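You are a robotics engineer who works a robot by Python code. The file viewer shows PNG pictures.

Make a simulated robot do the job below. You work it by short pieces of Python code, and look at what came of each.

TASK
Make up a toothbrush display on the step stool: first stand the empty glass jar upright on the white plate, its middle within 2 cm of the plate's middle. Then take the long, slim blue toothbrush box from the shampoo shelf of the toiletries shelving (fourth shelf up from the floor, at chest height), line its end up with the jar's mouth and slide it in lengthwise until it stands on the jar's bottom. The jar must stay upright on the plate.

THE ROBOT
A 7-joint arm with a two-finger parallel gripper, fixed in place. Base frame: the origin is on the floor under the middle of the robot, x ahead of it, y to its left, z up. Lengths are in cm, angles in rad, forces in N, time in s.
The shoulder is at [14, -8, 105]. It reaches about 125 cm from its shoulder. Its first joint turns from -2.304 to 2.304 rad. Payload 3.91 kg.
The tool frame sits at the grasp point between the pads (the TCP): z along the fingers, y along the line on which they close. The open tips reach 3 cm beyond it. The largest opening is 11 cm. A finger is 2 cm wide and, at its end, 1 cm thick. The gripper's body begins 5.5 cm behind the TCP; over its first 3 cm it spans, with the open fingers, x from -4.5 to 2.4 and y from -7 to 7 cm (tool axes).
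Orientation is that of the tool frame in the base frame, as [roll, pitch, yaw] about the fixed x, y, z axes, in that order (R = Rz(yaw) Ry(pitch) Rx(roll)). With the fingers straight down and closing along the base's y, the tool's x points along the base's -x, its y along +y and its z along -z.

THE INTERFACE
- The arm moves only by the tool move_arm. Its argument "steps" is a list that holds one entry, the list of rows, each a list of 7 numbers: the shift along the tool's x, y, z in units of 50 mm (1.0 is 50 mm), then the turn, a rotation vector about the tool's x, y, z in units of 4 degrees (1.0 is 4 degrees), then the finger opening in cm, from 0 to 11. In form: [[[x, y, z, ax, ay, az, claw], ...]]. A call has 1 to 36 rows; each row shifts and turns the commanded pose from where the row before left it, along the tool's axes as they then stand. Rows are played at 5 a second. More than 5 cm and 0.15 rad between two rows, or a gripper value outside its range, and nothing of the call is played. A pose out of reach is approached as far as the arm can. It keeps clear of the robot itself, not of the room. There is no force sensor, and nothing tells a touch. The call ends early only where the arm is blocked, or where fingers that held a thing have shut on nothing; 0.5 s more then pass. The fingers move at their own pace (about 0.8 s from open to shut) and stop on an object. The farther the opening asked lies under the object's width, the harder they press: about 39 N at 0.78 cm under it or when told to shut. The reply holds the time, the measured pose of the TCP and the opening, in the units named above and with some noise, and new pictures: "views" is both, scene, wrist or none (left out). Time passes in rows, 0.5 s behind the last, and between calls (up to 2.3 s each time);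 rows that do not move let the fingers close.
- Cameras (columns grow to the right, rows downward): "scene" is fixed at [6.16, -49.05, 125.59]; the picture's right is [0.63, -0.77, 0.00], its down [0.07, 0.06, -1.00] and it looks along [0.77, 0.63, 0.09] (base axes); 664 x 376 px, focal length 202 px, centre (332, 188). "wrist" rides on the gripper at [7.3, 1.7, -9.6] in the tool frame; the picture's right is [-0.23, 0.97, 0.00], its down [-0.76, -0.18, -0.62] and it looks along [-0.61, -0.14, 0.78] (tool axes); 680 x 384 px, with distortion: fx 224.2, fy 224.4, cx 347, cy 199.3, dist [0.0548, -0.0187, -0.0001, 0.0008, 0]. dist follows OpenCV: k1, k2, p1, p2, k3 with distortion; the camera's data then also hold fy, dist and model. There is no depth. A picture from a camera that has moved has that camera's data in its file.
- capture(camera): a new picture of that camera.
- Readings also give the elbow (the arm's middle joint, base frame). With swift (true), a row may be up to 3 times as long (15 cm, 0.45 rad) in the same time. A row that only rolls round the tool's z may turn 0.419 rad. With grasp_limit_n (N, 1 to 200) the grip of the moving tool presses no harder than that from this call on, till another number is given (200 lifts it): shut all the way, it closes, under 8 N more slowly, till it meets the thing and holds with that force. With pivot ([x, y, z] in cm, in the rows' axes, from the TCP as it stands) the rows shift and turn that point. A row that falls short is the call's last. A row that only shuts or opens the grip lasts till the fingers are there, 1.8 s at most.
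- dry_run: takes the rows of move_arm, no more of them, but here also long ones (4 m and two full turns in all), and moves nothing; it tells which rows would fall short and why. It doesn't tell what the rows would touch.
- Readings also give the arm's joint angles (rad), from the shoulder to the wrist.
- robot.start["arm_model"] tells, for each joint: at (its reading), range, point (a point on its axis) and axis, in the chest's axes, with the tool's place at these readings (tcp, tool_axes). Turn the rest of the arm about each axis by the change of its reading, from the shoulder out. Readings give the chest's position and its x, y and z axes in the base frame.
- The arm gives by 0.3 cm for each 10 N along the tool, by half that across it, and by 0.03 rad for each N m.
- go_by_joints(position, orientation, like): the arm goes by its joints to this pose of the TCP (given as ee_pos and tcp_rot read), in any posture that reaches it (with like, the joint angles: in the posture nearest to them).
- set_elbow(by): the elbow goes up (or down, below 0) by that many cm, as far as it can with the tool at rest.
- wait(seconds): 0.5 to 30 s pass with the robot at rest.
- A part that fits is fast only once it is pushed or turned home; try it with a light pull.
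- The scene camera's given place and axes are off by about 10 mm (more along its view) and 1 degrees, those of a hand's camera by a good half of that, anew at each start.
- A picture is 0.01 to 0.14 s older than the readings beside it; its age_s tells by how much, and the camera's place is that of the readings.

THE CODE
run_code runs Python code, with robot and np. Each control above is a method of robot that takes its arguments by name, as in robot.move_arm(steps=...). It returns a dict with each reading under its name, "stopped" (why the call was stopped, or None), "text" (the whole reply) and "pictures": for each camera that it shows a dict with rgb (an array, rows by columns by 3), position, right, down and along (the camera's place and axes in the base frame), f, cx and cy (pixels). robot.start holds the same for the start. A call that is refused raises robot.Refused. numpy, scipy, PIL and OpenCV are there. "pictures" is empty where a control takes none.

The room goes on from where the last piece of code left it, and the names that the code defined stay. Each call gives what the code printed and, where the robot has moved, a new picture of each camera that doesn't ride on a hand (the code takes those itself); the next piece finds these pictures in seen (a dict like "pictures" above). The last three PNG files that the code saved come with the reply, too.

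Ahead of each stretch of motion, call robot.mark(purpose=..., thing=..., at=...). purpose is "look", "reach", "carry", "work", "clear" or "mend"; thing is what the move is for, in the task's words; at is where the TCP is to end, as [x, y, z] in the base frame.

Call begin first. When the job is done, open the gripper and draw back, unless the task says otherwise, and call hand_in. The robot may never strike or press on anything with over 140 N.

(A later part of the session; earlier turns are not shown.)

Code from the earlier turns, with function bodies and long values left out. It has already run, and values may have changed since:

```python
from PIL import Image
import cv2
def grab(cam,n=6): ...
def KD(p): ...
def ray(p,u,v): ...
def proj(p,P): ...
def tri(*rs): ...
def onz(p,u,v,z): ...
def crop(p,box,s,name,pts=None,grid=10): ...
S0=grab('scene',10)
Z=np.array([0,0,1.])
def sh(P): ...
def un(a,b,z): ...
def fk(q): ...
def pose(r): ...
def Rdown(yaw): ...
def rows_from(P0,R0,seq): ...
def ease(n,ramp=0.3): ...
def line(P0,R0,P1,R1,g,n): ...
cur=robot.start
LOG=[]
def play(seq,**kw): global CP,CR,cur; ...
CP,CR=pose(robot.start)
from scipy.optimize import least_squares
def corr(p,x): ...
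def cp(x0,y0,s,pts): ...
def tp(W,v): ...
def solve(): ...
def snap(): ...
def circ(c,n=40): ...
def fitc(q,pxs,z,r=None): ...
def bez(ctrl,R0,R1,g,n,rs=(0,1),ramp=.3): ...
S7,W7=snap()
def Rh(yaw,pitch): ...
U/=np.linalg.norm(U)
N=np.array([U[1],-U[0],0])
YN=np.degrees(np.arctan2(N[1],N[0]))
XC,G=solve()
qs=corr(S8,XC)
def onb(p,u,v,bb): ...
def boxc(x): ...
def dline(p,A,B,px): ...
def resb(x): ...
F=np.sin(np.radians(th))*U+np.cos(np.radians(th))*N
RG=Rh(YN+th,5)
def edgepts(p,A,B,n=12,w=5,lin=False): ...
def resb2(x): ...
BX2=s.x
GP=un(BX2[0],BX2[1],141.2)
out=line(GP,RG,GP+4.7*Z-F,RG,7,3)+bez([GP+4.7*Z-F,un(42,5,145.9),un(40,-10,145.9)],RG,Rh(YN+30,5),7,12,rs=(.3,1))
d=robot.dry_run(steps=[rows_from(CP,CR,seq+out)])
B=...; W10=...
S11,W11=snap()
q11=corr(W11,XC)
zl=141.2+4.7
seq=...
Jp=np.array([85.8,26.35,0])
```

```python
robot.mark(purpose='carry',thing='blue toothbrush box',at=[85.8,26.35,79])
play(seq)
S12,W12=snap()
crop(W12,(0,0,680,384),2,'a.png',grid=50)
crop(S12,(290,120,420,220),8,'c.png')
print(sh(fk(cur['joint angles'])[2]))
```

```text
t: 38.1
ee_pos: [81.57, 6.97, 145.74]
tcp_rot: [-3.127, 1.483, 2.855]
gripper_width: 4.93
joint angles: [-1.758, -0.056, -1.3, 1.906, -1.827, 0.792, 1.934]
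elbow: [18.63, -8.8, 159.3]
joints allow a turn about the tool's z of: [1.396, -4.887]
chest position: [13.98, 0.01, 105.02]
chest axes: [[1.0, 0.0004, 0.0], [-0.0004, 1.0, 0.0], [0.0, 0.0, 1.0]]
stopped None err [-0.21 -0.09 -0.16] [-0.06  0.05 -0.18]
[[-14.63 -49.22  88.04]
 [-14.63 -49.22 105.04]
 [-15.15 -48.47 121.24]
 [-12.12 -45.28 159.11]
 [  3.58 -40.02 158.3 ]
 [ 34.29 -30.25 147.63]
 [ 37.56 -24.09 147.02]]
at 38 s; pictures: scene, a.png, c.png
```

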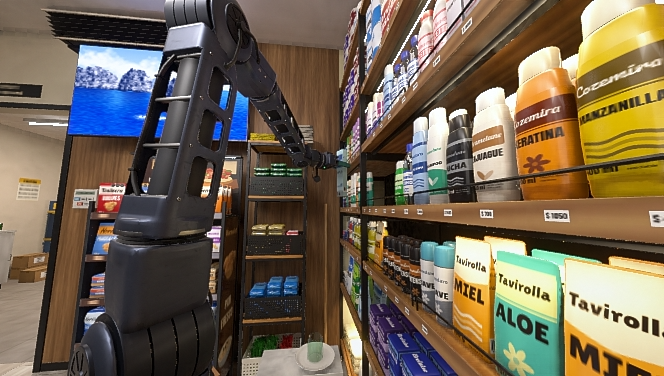

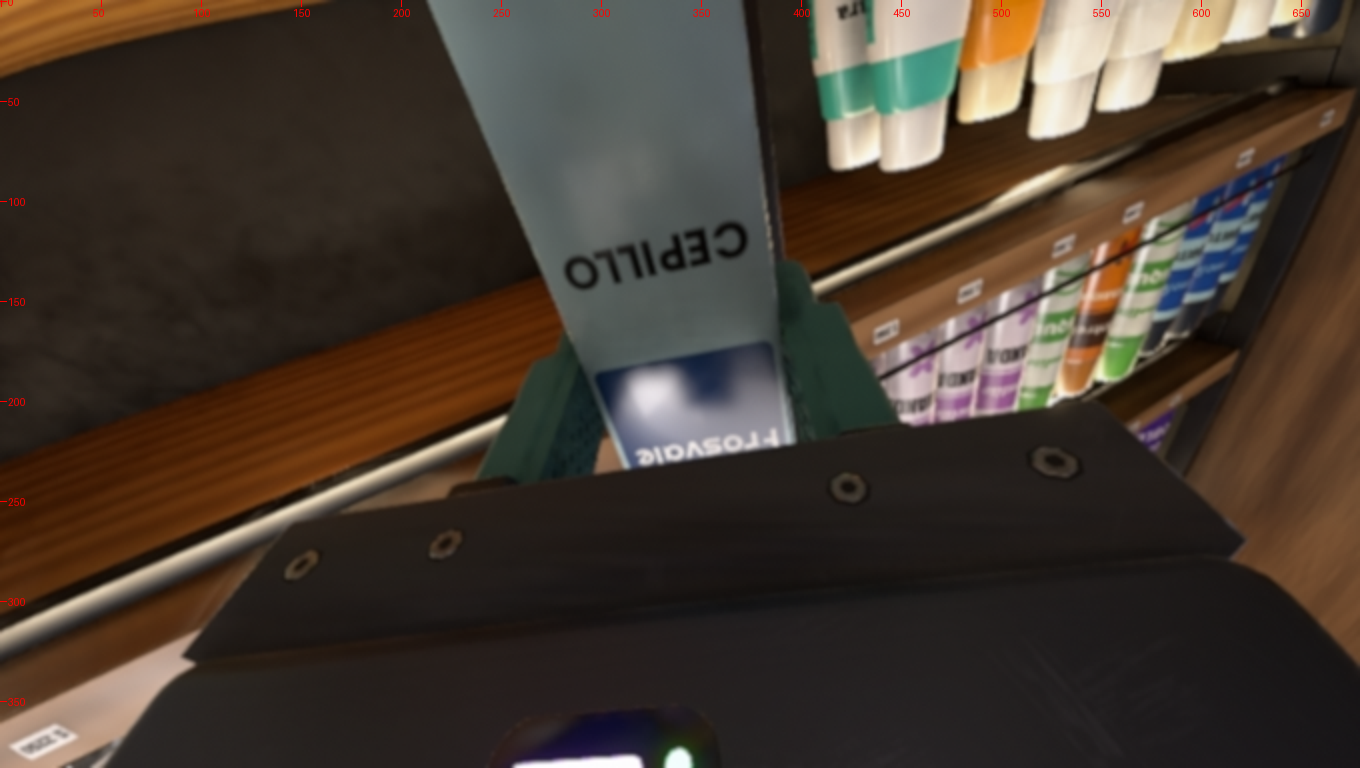

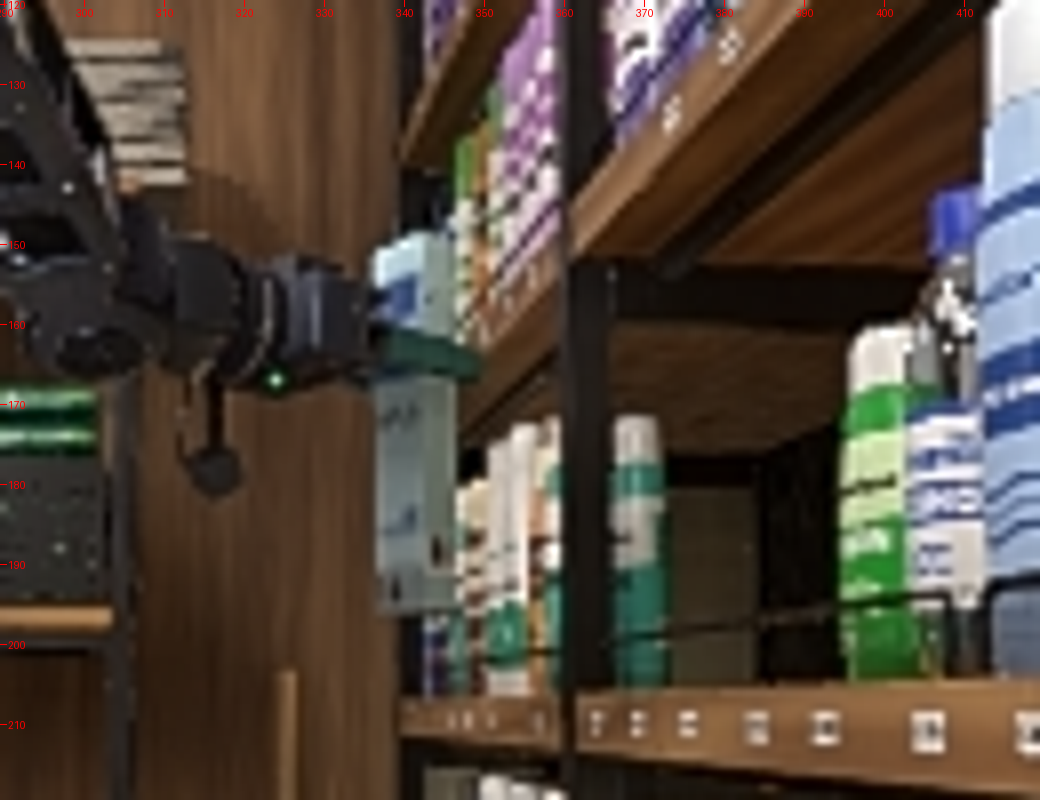

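```python
def toolcam(W,x):
    p=dict(W);al=np.array([-.6068,-.1406,.7823]);ri=np.array([-.2267,.9739,0]);al/=np.linalg.norm(al);ri-=al*(ri@al);ri/=np.linalg.norm(ri)
    p.update(position=np.array([7.3,1.7,-9.6]),along=al,right=ri,down=np.cross(al,ri));return corr(p,x)
def inhand(W,w=4.97):
    p=toolcam(W,XC)
    el=edgepts(W,(217,8),(278,153),14,lin=True);er=edgepts(W,(372,8),(383,100),12,3,lin=True);eb=edgepts(W,(302,185),(318,182),4,4,lin=True)
    def res(x):
        yo,zo,pit,rol=x
        ax=np.array([np.cos(np.radians(pit)),np.sin(np.radians(rol)),np.sin(np.radians(pit))])
        A=np.array([0,yo-w/2,zo]);B_=np.array([0,yo+w/2,zo])
        return [dline(p,A,A+ax,px) for px in el]+[dline(p,B_,B_+ax,px) for px in er]
    s=least_squares(res,[0,-1.1,5,0],loss='soft_l1',f_scale=.2);return s.x,np.abs(s.fun).max(),eb.mean(0)
for W in (W10,W11,W12): print(*inhand(W))
def held(P,R,pit=5.2,zo=0,yo=0,rol=0,t=2.3,w=4.97,dn=14.35,up=7.5):
    ax=np.array([np.cos(np.radians(pit)),np.sin(np.radians(rol)),np.sin(np.radians(pit))]);f=np.array([-ax[2],0,ax[0]])
    return {(i,j,k):P+R@(np.array([0,yo+i*w/2,zo])+j*t/2*f+(-up if k else dn)*ax) for i in(-1,1) for j in(-1,1) for k in (0,1)}
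crop(S12,(320,140,365,205),16,'c.png',pts=proj(qs,list(held(*pose(cur)).values())),grid=5)
q7=corr(W7,XC)
rimo=cp(200,0,5,[(750,418),(650,447),(570,520),(538,620),(560,715),(635,803),(745,838),(858,806),(938,717),(958,620),(930,525),(853,450)])
rimi=cp(200,0,5,[(750,444),(660,468),(590,530),(563,610),(580,690),(840,470),(905,535),(934,615),(918,690)])
for z in (60.8,61.1,61.4): print(z,fitc(q7,rimo,z)[0],fitc(q7,rimi,z)[0])
```

```text
[-0.17 -0.74  5.16  0.11] 0.1786789959904541 [310.07 183.87]
[-0.17 -0.66  5.14 -0.06] 0.1510253604116918 [309.92 183.08]
[-0.14 -0.81  6.35 -0.36] 0.16393925691609332 [310.1  184.02]
60.8 [85.93 26.34  3.65] [85.78 26.24  3.17]
61.1 [85.82 26.28  3.59] [85.68 26.19  3.12]
61.4 [85.72 26.22  3.54] [85.57 26.13  3.07]
at 38 s; pictures: c.png
```

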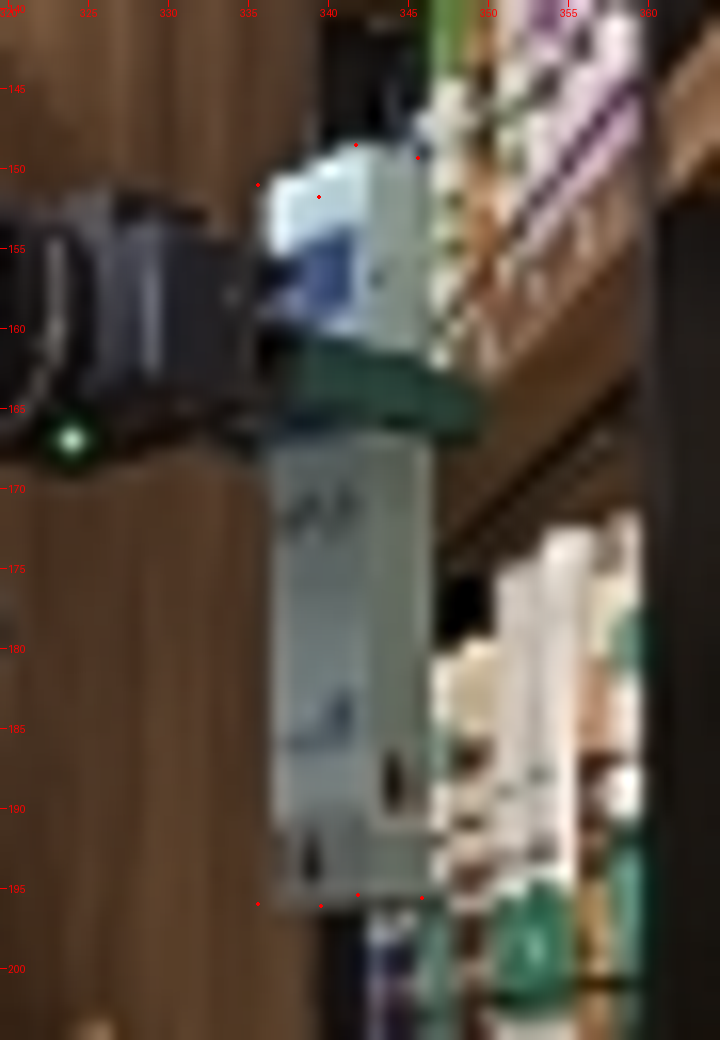

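```python
Jp=np.array([85.78,26.37,0])
RI=Rh(YN,6.0)
TI=Jp-0.3*N
seq=bez([CP,un(47,-20,143),un(56,-23,120),TI+92*Z,TI+77.6*Z],CR,RI,0,26,rs=(0,.8))
rows=np.array(rows_from(CP,CR,seq));print(np.linalg.norm(rows[:,:3],axis=1).max())
d=robot.dry_run(steps=[rows_from(CP,CR,seq+line(seq[-1][0],RI,TI+65*Z,RI,0,4))]);print(d['text'])
print('jar change',np.abs(S12['rgb'][325:372,295:337].astype(int)-S7['rgb'][325:372,295:337]).mean())
if d['text'].startswith('every row'):
    robot.mark(purpose='carry',thing='blue toothbrush box',at=seq[-1][0].tolist())
    play(seq)
    S13,W13=snap()
    crop(W13,(0,0,680,384),2,'a.png',grid=50)
    crop(S13,(280,285,350,376),12,'b.png',grid=5)
    crop(S13,(280,285,350,376),12,'c.png',grid=5,pts=proj(qs,np.r_[list(held(*pose(cur),pit=6.2,zo=.3).values()),circ([*Jp[:2],61.1,3.6],20)]))
    print(inhand(W13))
```

```text
0.7288215841001169
every row is in reach
jar change 3.1423505572441743
t: 43.6
ee_pos: [85.48, 26.75, 77.47]
tcp_rot: [3.133, 1.466, 2.347]
gripper_width: 4.93
joint angles: [-1.213, 1.323, -0.728, 1.587, -1.019, 0.915, 2.573]
elbow: [35.29, 40.98, 114.91]
joints allow a turn about the tool's z of: [1.396, -5.585]
chest position: [13.99, 0.01, 105.02]
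chest axes: [[1.0, 0.0004, -0.0001], [-0.0004, 1.0, 0.0], [0.0001, 0.0, 1.0]]
stopped None err [-0.09  0.17 -0.13] [ 0.04 -0.03  0.03]
(array([-0.16, -0.71,  5.36, -0.17]), np.float64(3.5736175530731), array([309.95, 183.23]))
at 44 s; pictures: scene, a.png, b.png, c.png
```

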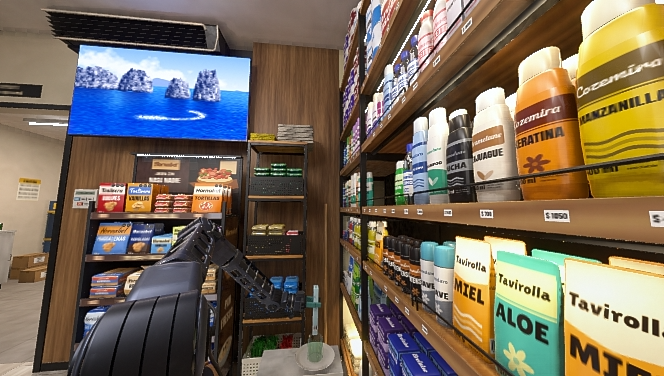

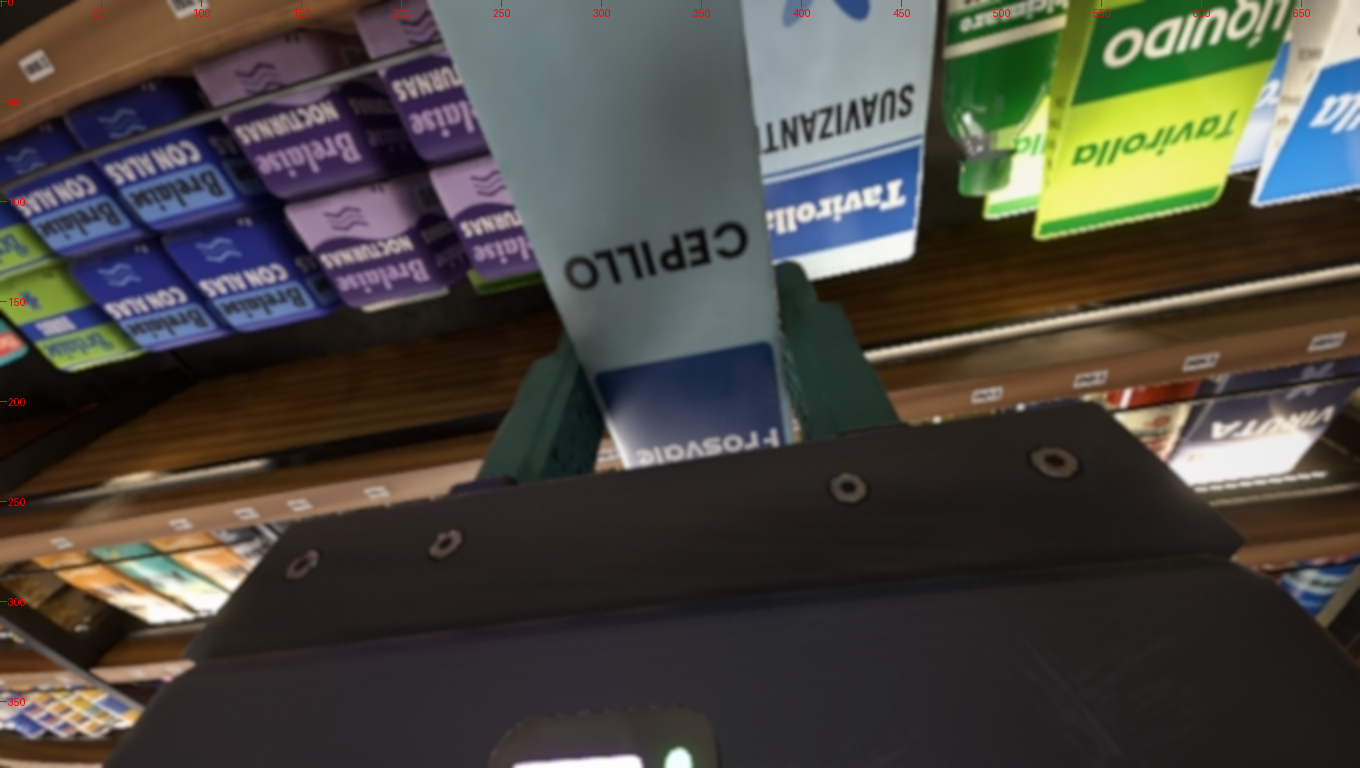

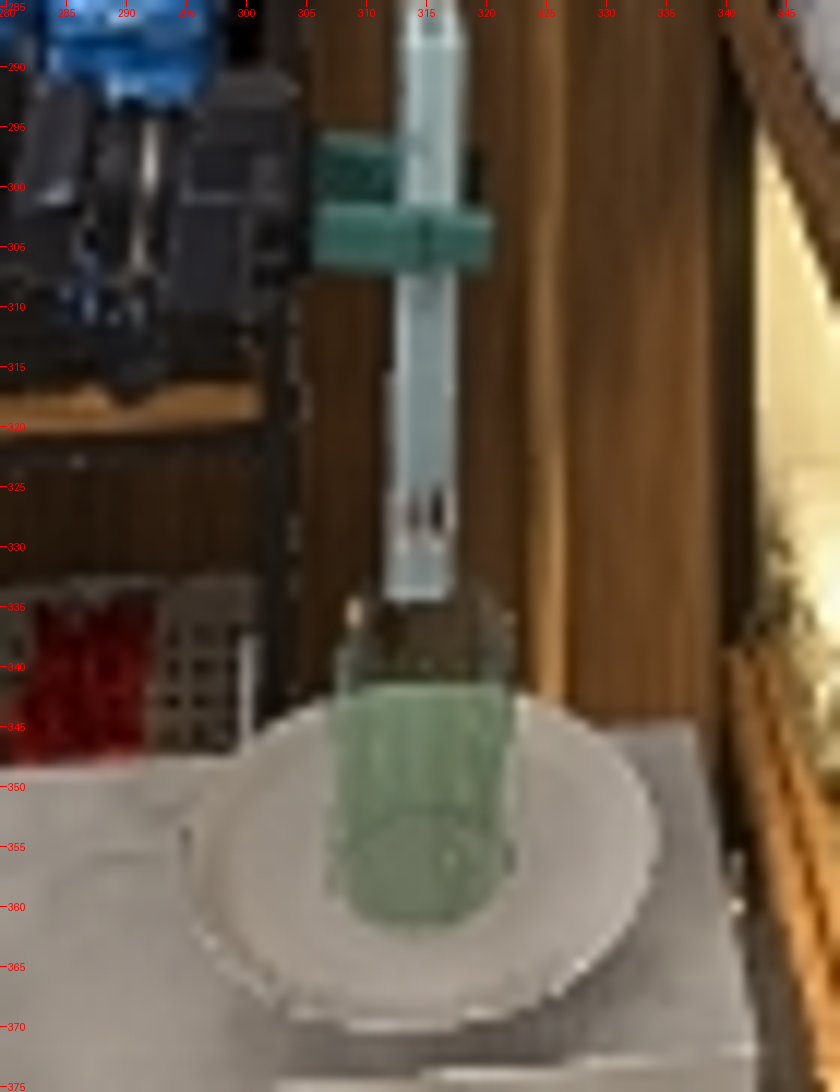

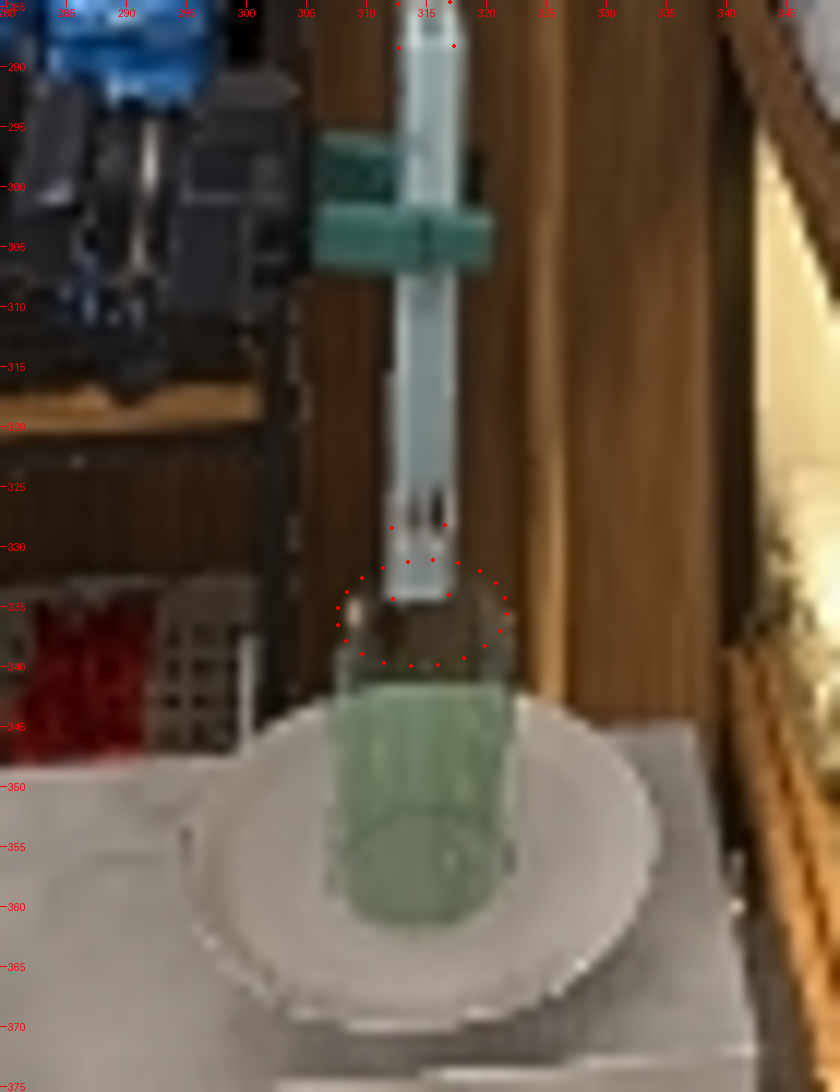

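```python
TI=TI+0.25*N-0.05*U
robot.mark(purpose='work',thing='blue toothbrush box into the glass jar',at=(TI+65.6*Z).tolist())
seq=[(TI+z*Z,RI,0) for z in (77.2,76.5,75.8,75.2,74.7,74.4)]
play(seq)
S14,W14=snap()
crop(S14,(280,285,350,376),12,'c.png',grid=5,pts=proj(qs,np.r_[list(held(*pose(cur),pit=6.0,zo=.3).values())]))
def slip(Wa,Wb):
    a=cv2.cvtColor(Wa['rgb'],cv2.COLOR_RGB2GRAY).astype(np.float32);b=cv2.cvtColor(Wb['rgb'],cv2.COLOR_RGB2GRAY).astype(np.float32)
    T=cv2.resize(a[105:150,282:378],None,fx=5,fy=5,interpolation=cv2.INTER_CUBIC);I=cv2.resize(b[65:190,252:408],None,fx=5,fy=5,interpolation=cv2.INTER_CUBIC)
    m=cv2.matchTemplate(I,T,cv2.TM_CCOEFF_NORMED);_,v,_,l=cv2.minMaxLoc(m);return l[0]/5-30,l[1]/5-40,v
print(slip(W12,W13),slip(W13,W14),fk(LOG[-2]['joint angles'])[0],fk(cur['joint angles'])[0])
```

```text
t: 45.1
ee_pos: [85.49, 26.52, 74.29]
tcp_rot: [3.136, 1.464, 2.351]
gripper_width: 4.93
joint angles: [-1.201, 1.374, -0.716, 1.555, -1.007, 0.915, 2.592]
elbow: [35.93, 40.89, 112.29]
joints allow a turn about the tool's z of: [1.222, -5.585]
chest position: [13.99, 0.01, 105.02]
chest axes: [[1.0, 0.0004, -0.0001], [-0.0004, 1.0, 0.0], [0.0001, 0.0, 1.0]]
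stopped None err [-0.22  0.15 -0.11] [0.11 0.06 0.09]
(0.0, 0.0, 0.9103940725326538) (0.0, 0.0, 0.998586893081665) [85.41 26.65 77.64] [85.55 26.42 74.3 ]
at 45 s; pictures: scene, c.png
```

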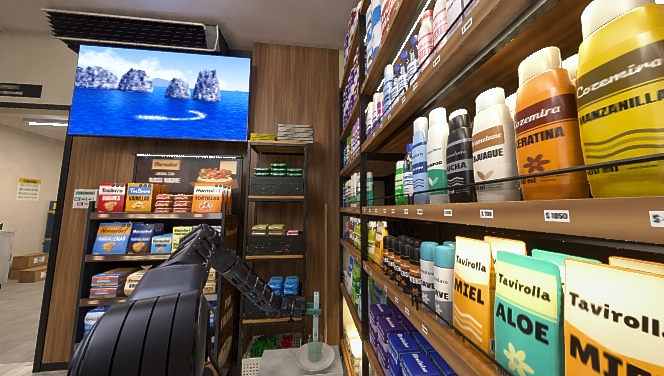

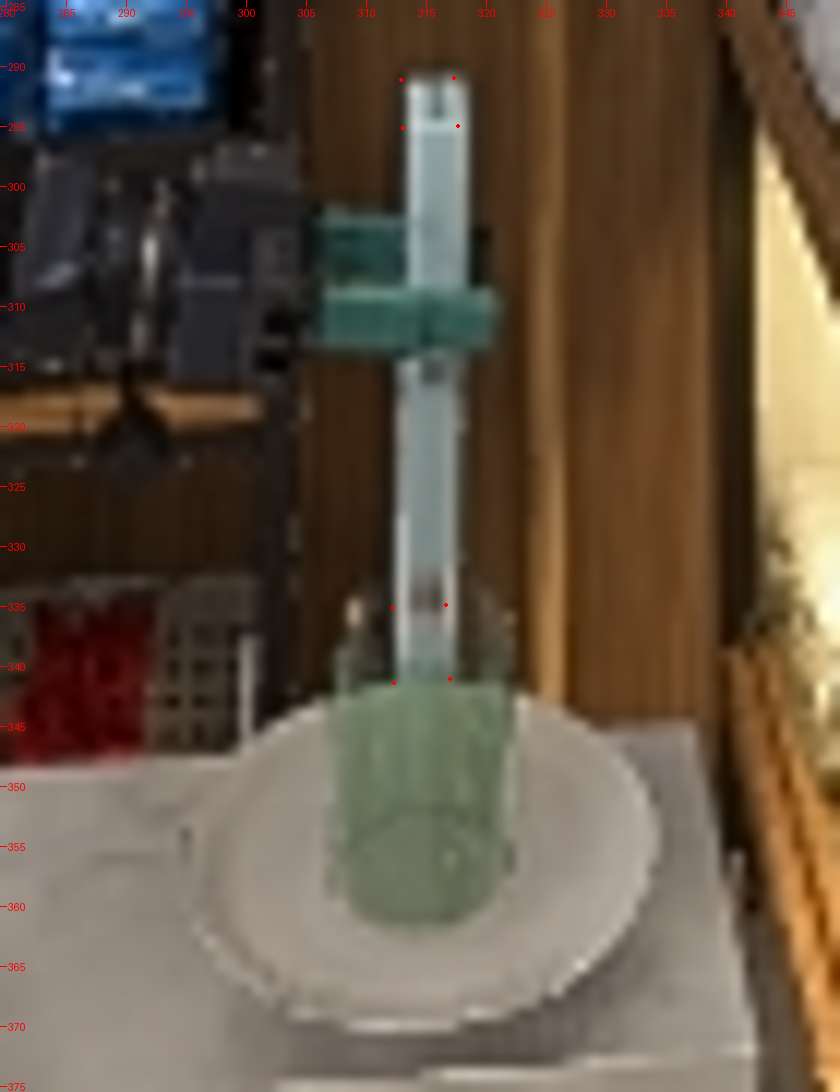

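```python
fl=cp(200,0,5,[(750,322),(670,345),(830,345),(745,630),(680,618),(810,615),(860,570),(635,575)])
for z in (50.6,51,51.4,51.8,52.2): print(z,fitc(q7,fl,z)[0])
seq=[(TI+z*Z,RI,0) for z in (73.9,72.8,71.3,69.8,68.4,67.3,66.6,66.2,65.9,65.7)]
play(seq)
S15,W15=snap()
crop(S15,(280,285,350,376),12,'c.png',grid=5,pts=proj(qs,np.r_[list(held(*pose(cur),pit=6.0,zo=.3).values())]))
print(slip(W14,W15),fk(cur['joint angles'])[0])
```

```text
50.6 [85.97 26.33  3.5 ]
51 [85.88 26.28  3.45]
51.4 [85.79 26.23  3.41]
51.8 [85.69 26.18  3.36]
52.2 [85.6  26.13  3.31]
t: 47.2
ee_pos: [85.55, 26.46, 65.76]
tcp_rot: [3.121, 1.463, 2.337]
gripper_width: 4.93
joint angles: [-1.166, 1.499, -0.672, 1.449, -0.981, 0.944, 2.635]
elbow: [38.01, 40.75, 104.97]
joints allow a turn about the tool's z of: [1.047, -5.76]
chest position: [13.98, 0.01, 105.02]
chest axes: [[1.0, 0.0004, 0.0001], [-0.0004, 1.0, 0.0], [-0.0001, 0.0, 1.0]]
stopped None err [-0.16  0.09  0.06] [0.21 0.03 0.15]
(0.0, 0.0, 0.9899682402610779) [85.53 26.43 65.77]
at 47 s; pictures: scene, c.png
```

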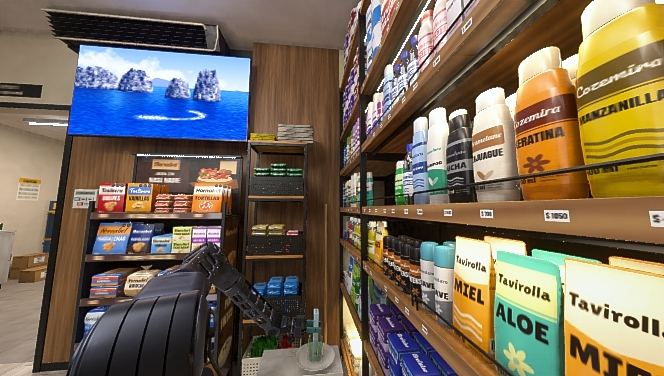

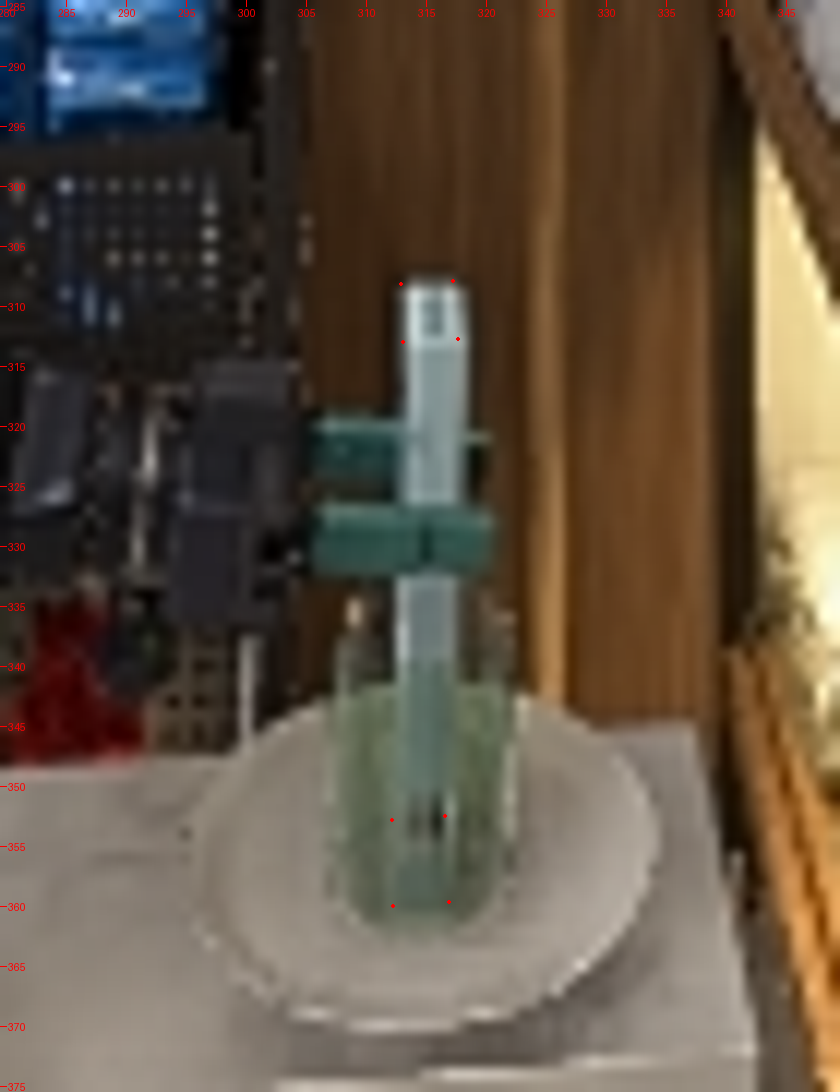

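```python
play([(TI+z*Z,RI,0) for z in (65.55,65.4)])
S16,W16=snap()
print(slip(W15,W16),fk(cur['joint angles'])[0],W15['position'],W16['position'])
crop(S16,(280,285,350,376),12,'c.png',grid=5)
```

```text
t: 48.0
ee_pos: [85.57, 26.43, 65.74]
tcp_rot: [3.113, 1.466, 2.33]
gripper_width: 4.93
joint angles: [-1.166, 1.501, -0.674, 1.449, -0.981, 0.944, 2.637]
elbow: [38.04, 40.71, 105.39]
joints allow a turn about the tool's z of: [1.047, -5.76]
chest position: [13.96, -0.0, 105.02]
chest axes: [[1.0, 0.0004, 0.0002], [-0.0004, 1.0, 0.0], [-0.0002, 0.0, 1.0]]
stopped None err [-0.14  0.06  0.34] [ 0.12 -0.12  0.2 ]
(0.0, 0.3999999999999986, 0.9985789060592651) [85.58 26.31 65.75] [79.52 34.94 59.47] [79.55 34.9  59.43]
at 48 s; pictures: scene, c.png
```

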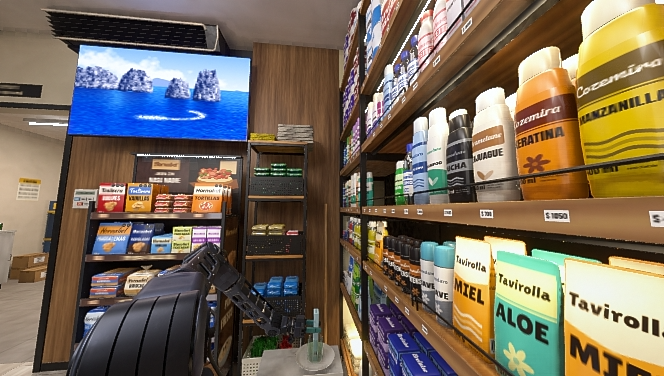

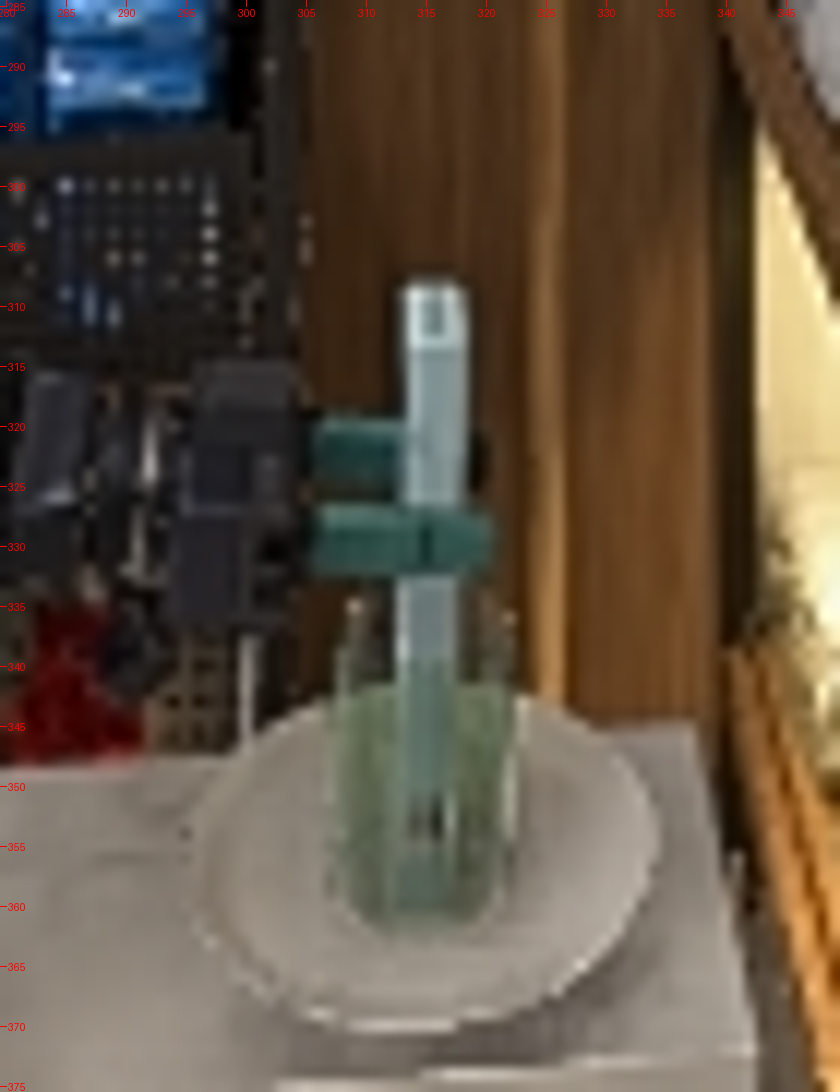

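```python
P1=TI+65.7*Z
END=TI-16*N-3*U+76*Z
seq=[(CP.copy(),RI,9.5)]+bez([P1,P1-5*N+.6*Z,P1-11*N+2.5*Z,END],RI,Rh(YN+8,35),9.5,12,rs=(.3,1))
d=robot.dry_run(steps=[rows_from(CP,CR,seq)]);print(d['text'])
if d['text'].startswith('every row'):
    robot.mark(purpose='clear',thing='blue toothbrush box',at=END.tolist())
    play(seq)
    S17,W17=snap();q17=corr(W17,XC)
    crop(S17,(265,285,350,376),12,'c.png',grid=5,pts=proj(qs,[[*G['plate'][:2],50.7]]))
    crop(W17,(0,0,680,384),2,'a.png',grid=50,pts=proj(q17,np.r_[circ(G['plate']),circ([*Jp[:2],61.1,3.6],20)]))
    im=np.hstack([S0['rgb'][:,230:],S17['rgb'][:,230:]]);Image.fromarray(im).resize((im.shape[1]*2,im.shape[0]*2),Image.LANCZOS).save('b.png')
```

```text
every row is in reach
t: 51.4
ee_pos: [72.16, 35.56, 75.91]
tcp_rot: [-3.137, 0.96, 2.501]
gripper_width: 9.51
joint angles: [-1.255, 1.045, -0.497, 1.792, -0.962, 0.667, 2.48]
elbow: [31.44, 37.86, 128.54]
joints allow a turn about the tool's z of: [2.094, -5.585]
chest position: [13.99, 0.01, 105.02]
chest axes: [[1.0, 0.0004, -0.0001], [-0.0004, 1.0, -0.0001], [0.0001, 0.0001, 1.0]]
stopped None err [-0.13 -0.02 -0.09] [-0.12  0.09  0.15]
at 51 s; pictures: scene, c.png, a.png, b.png
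```

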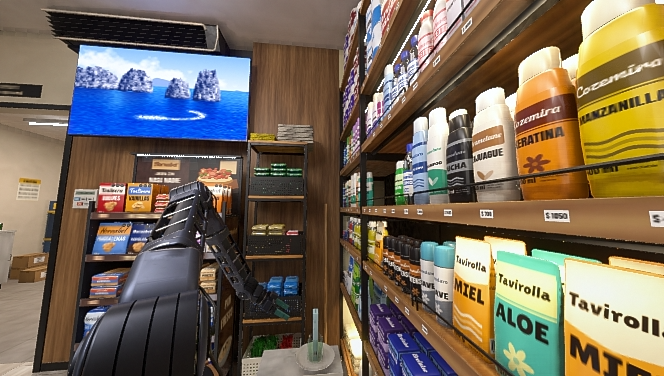

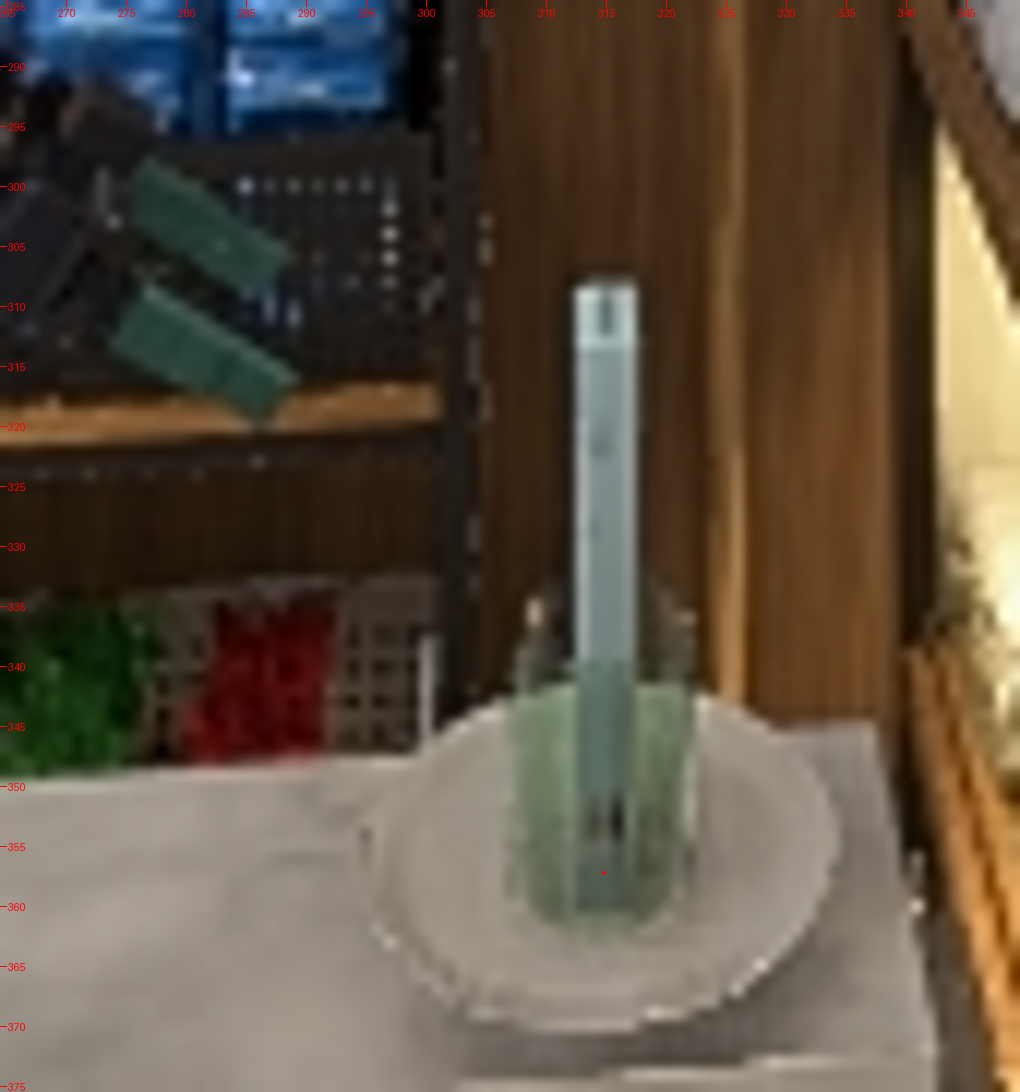

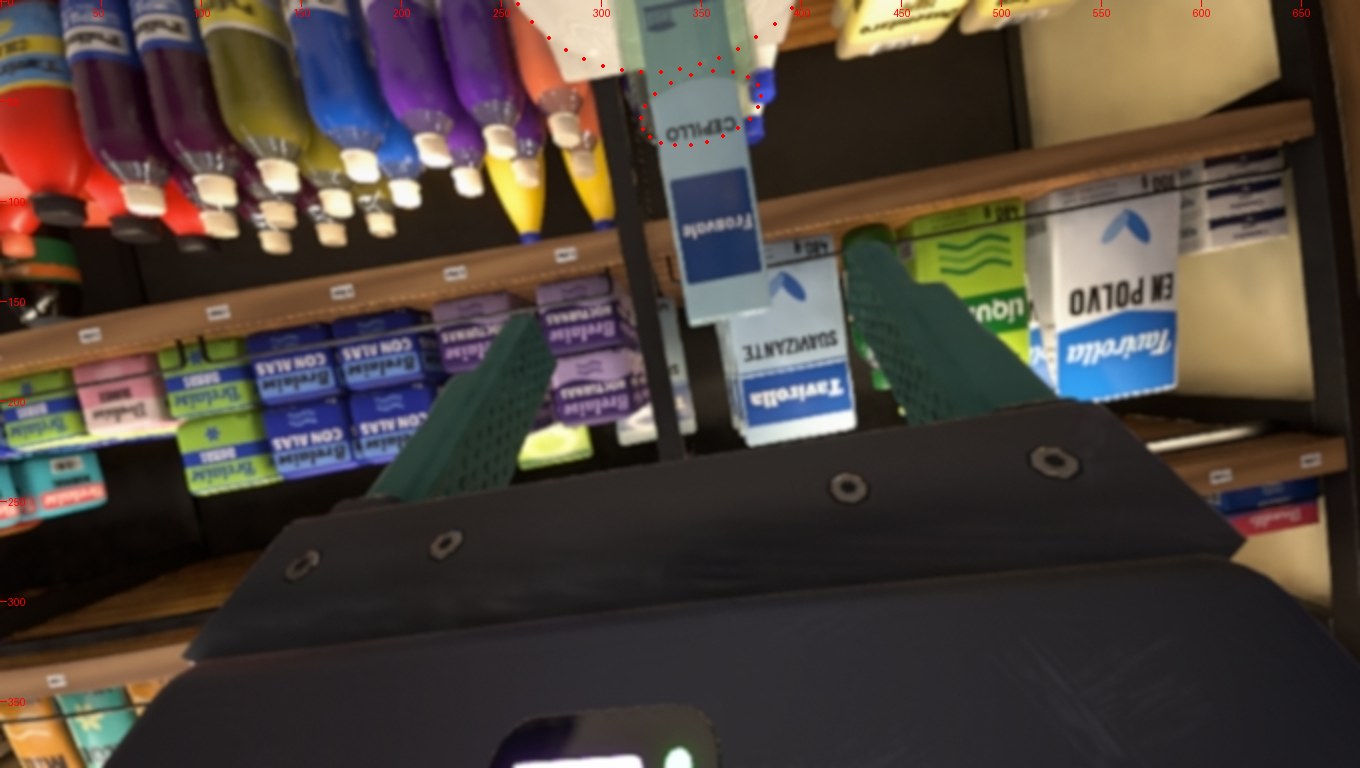

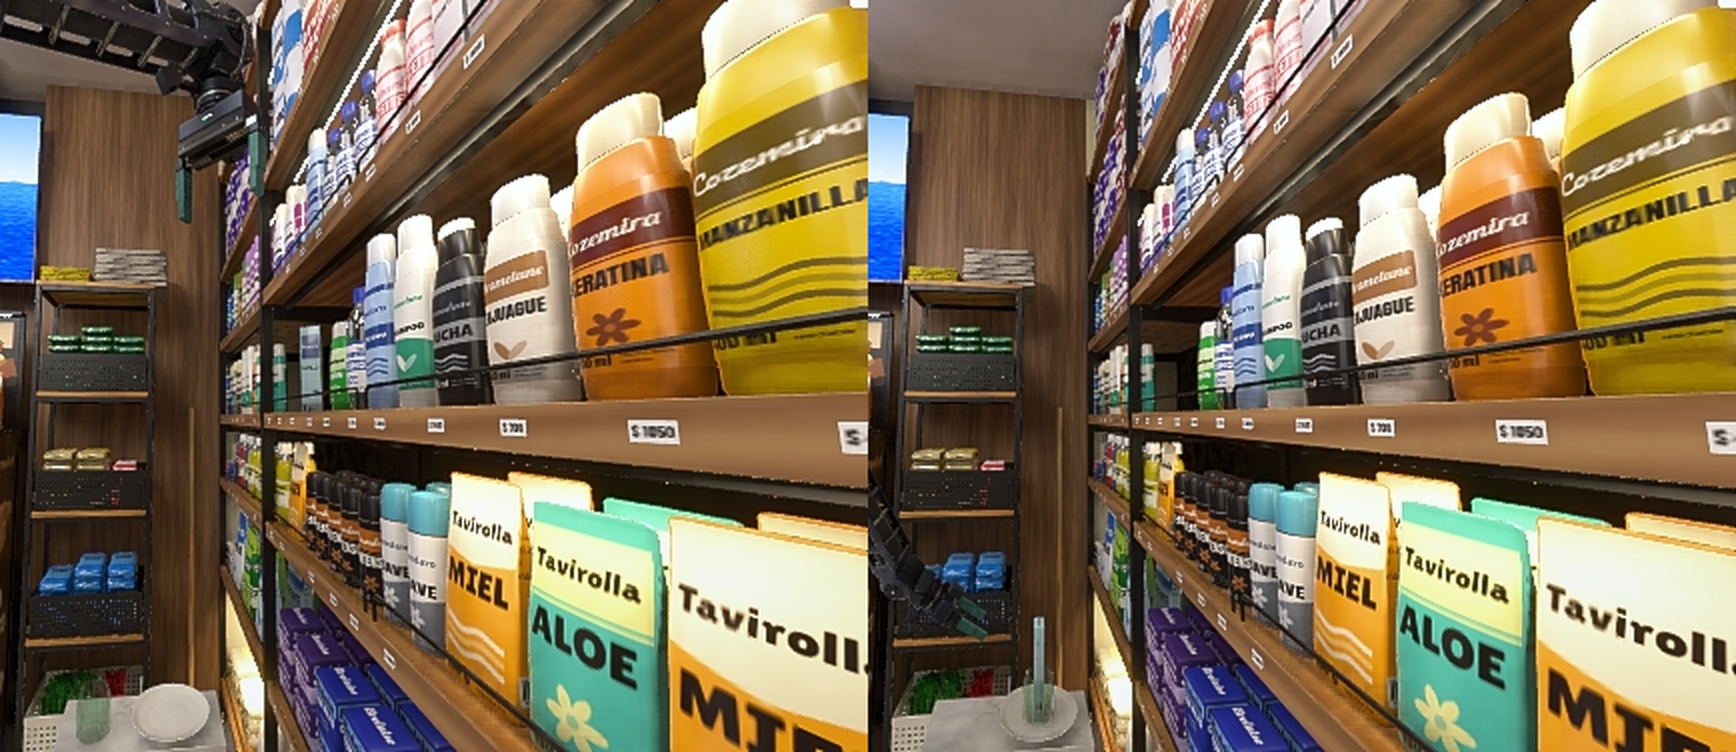

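Request:
hand_in()

```text
Handed in.
```

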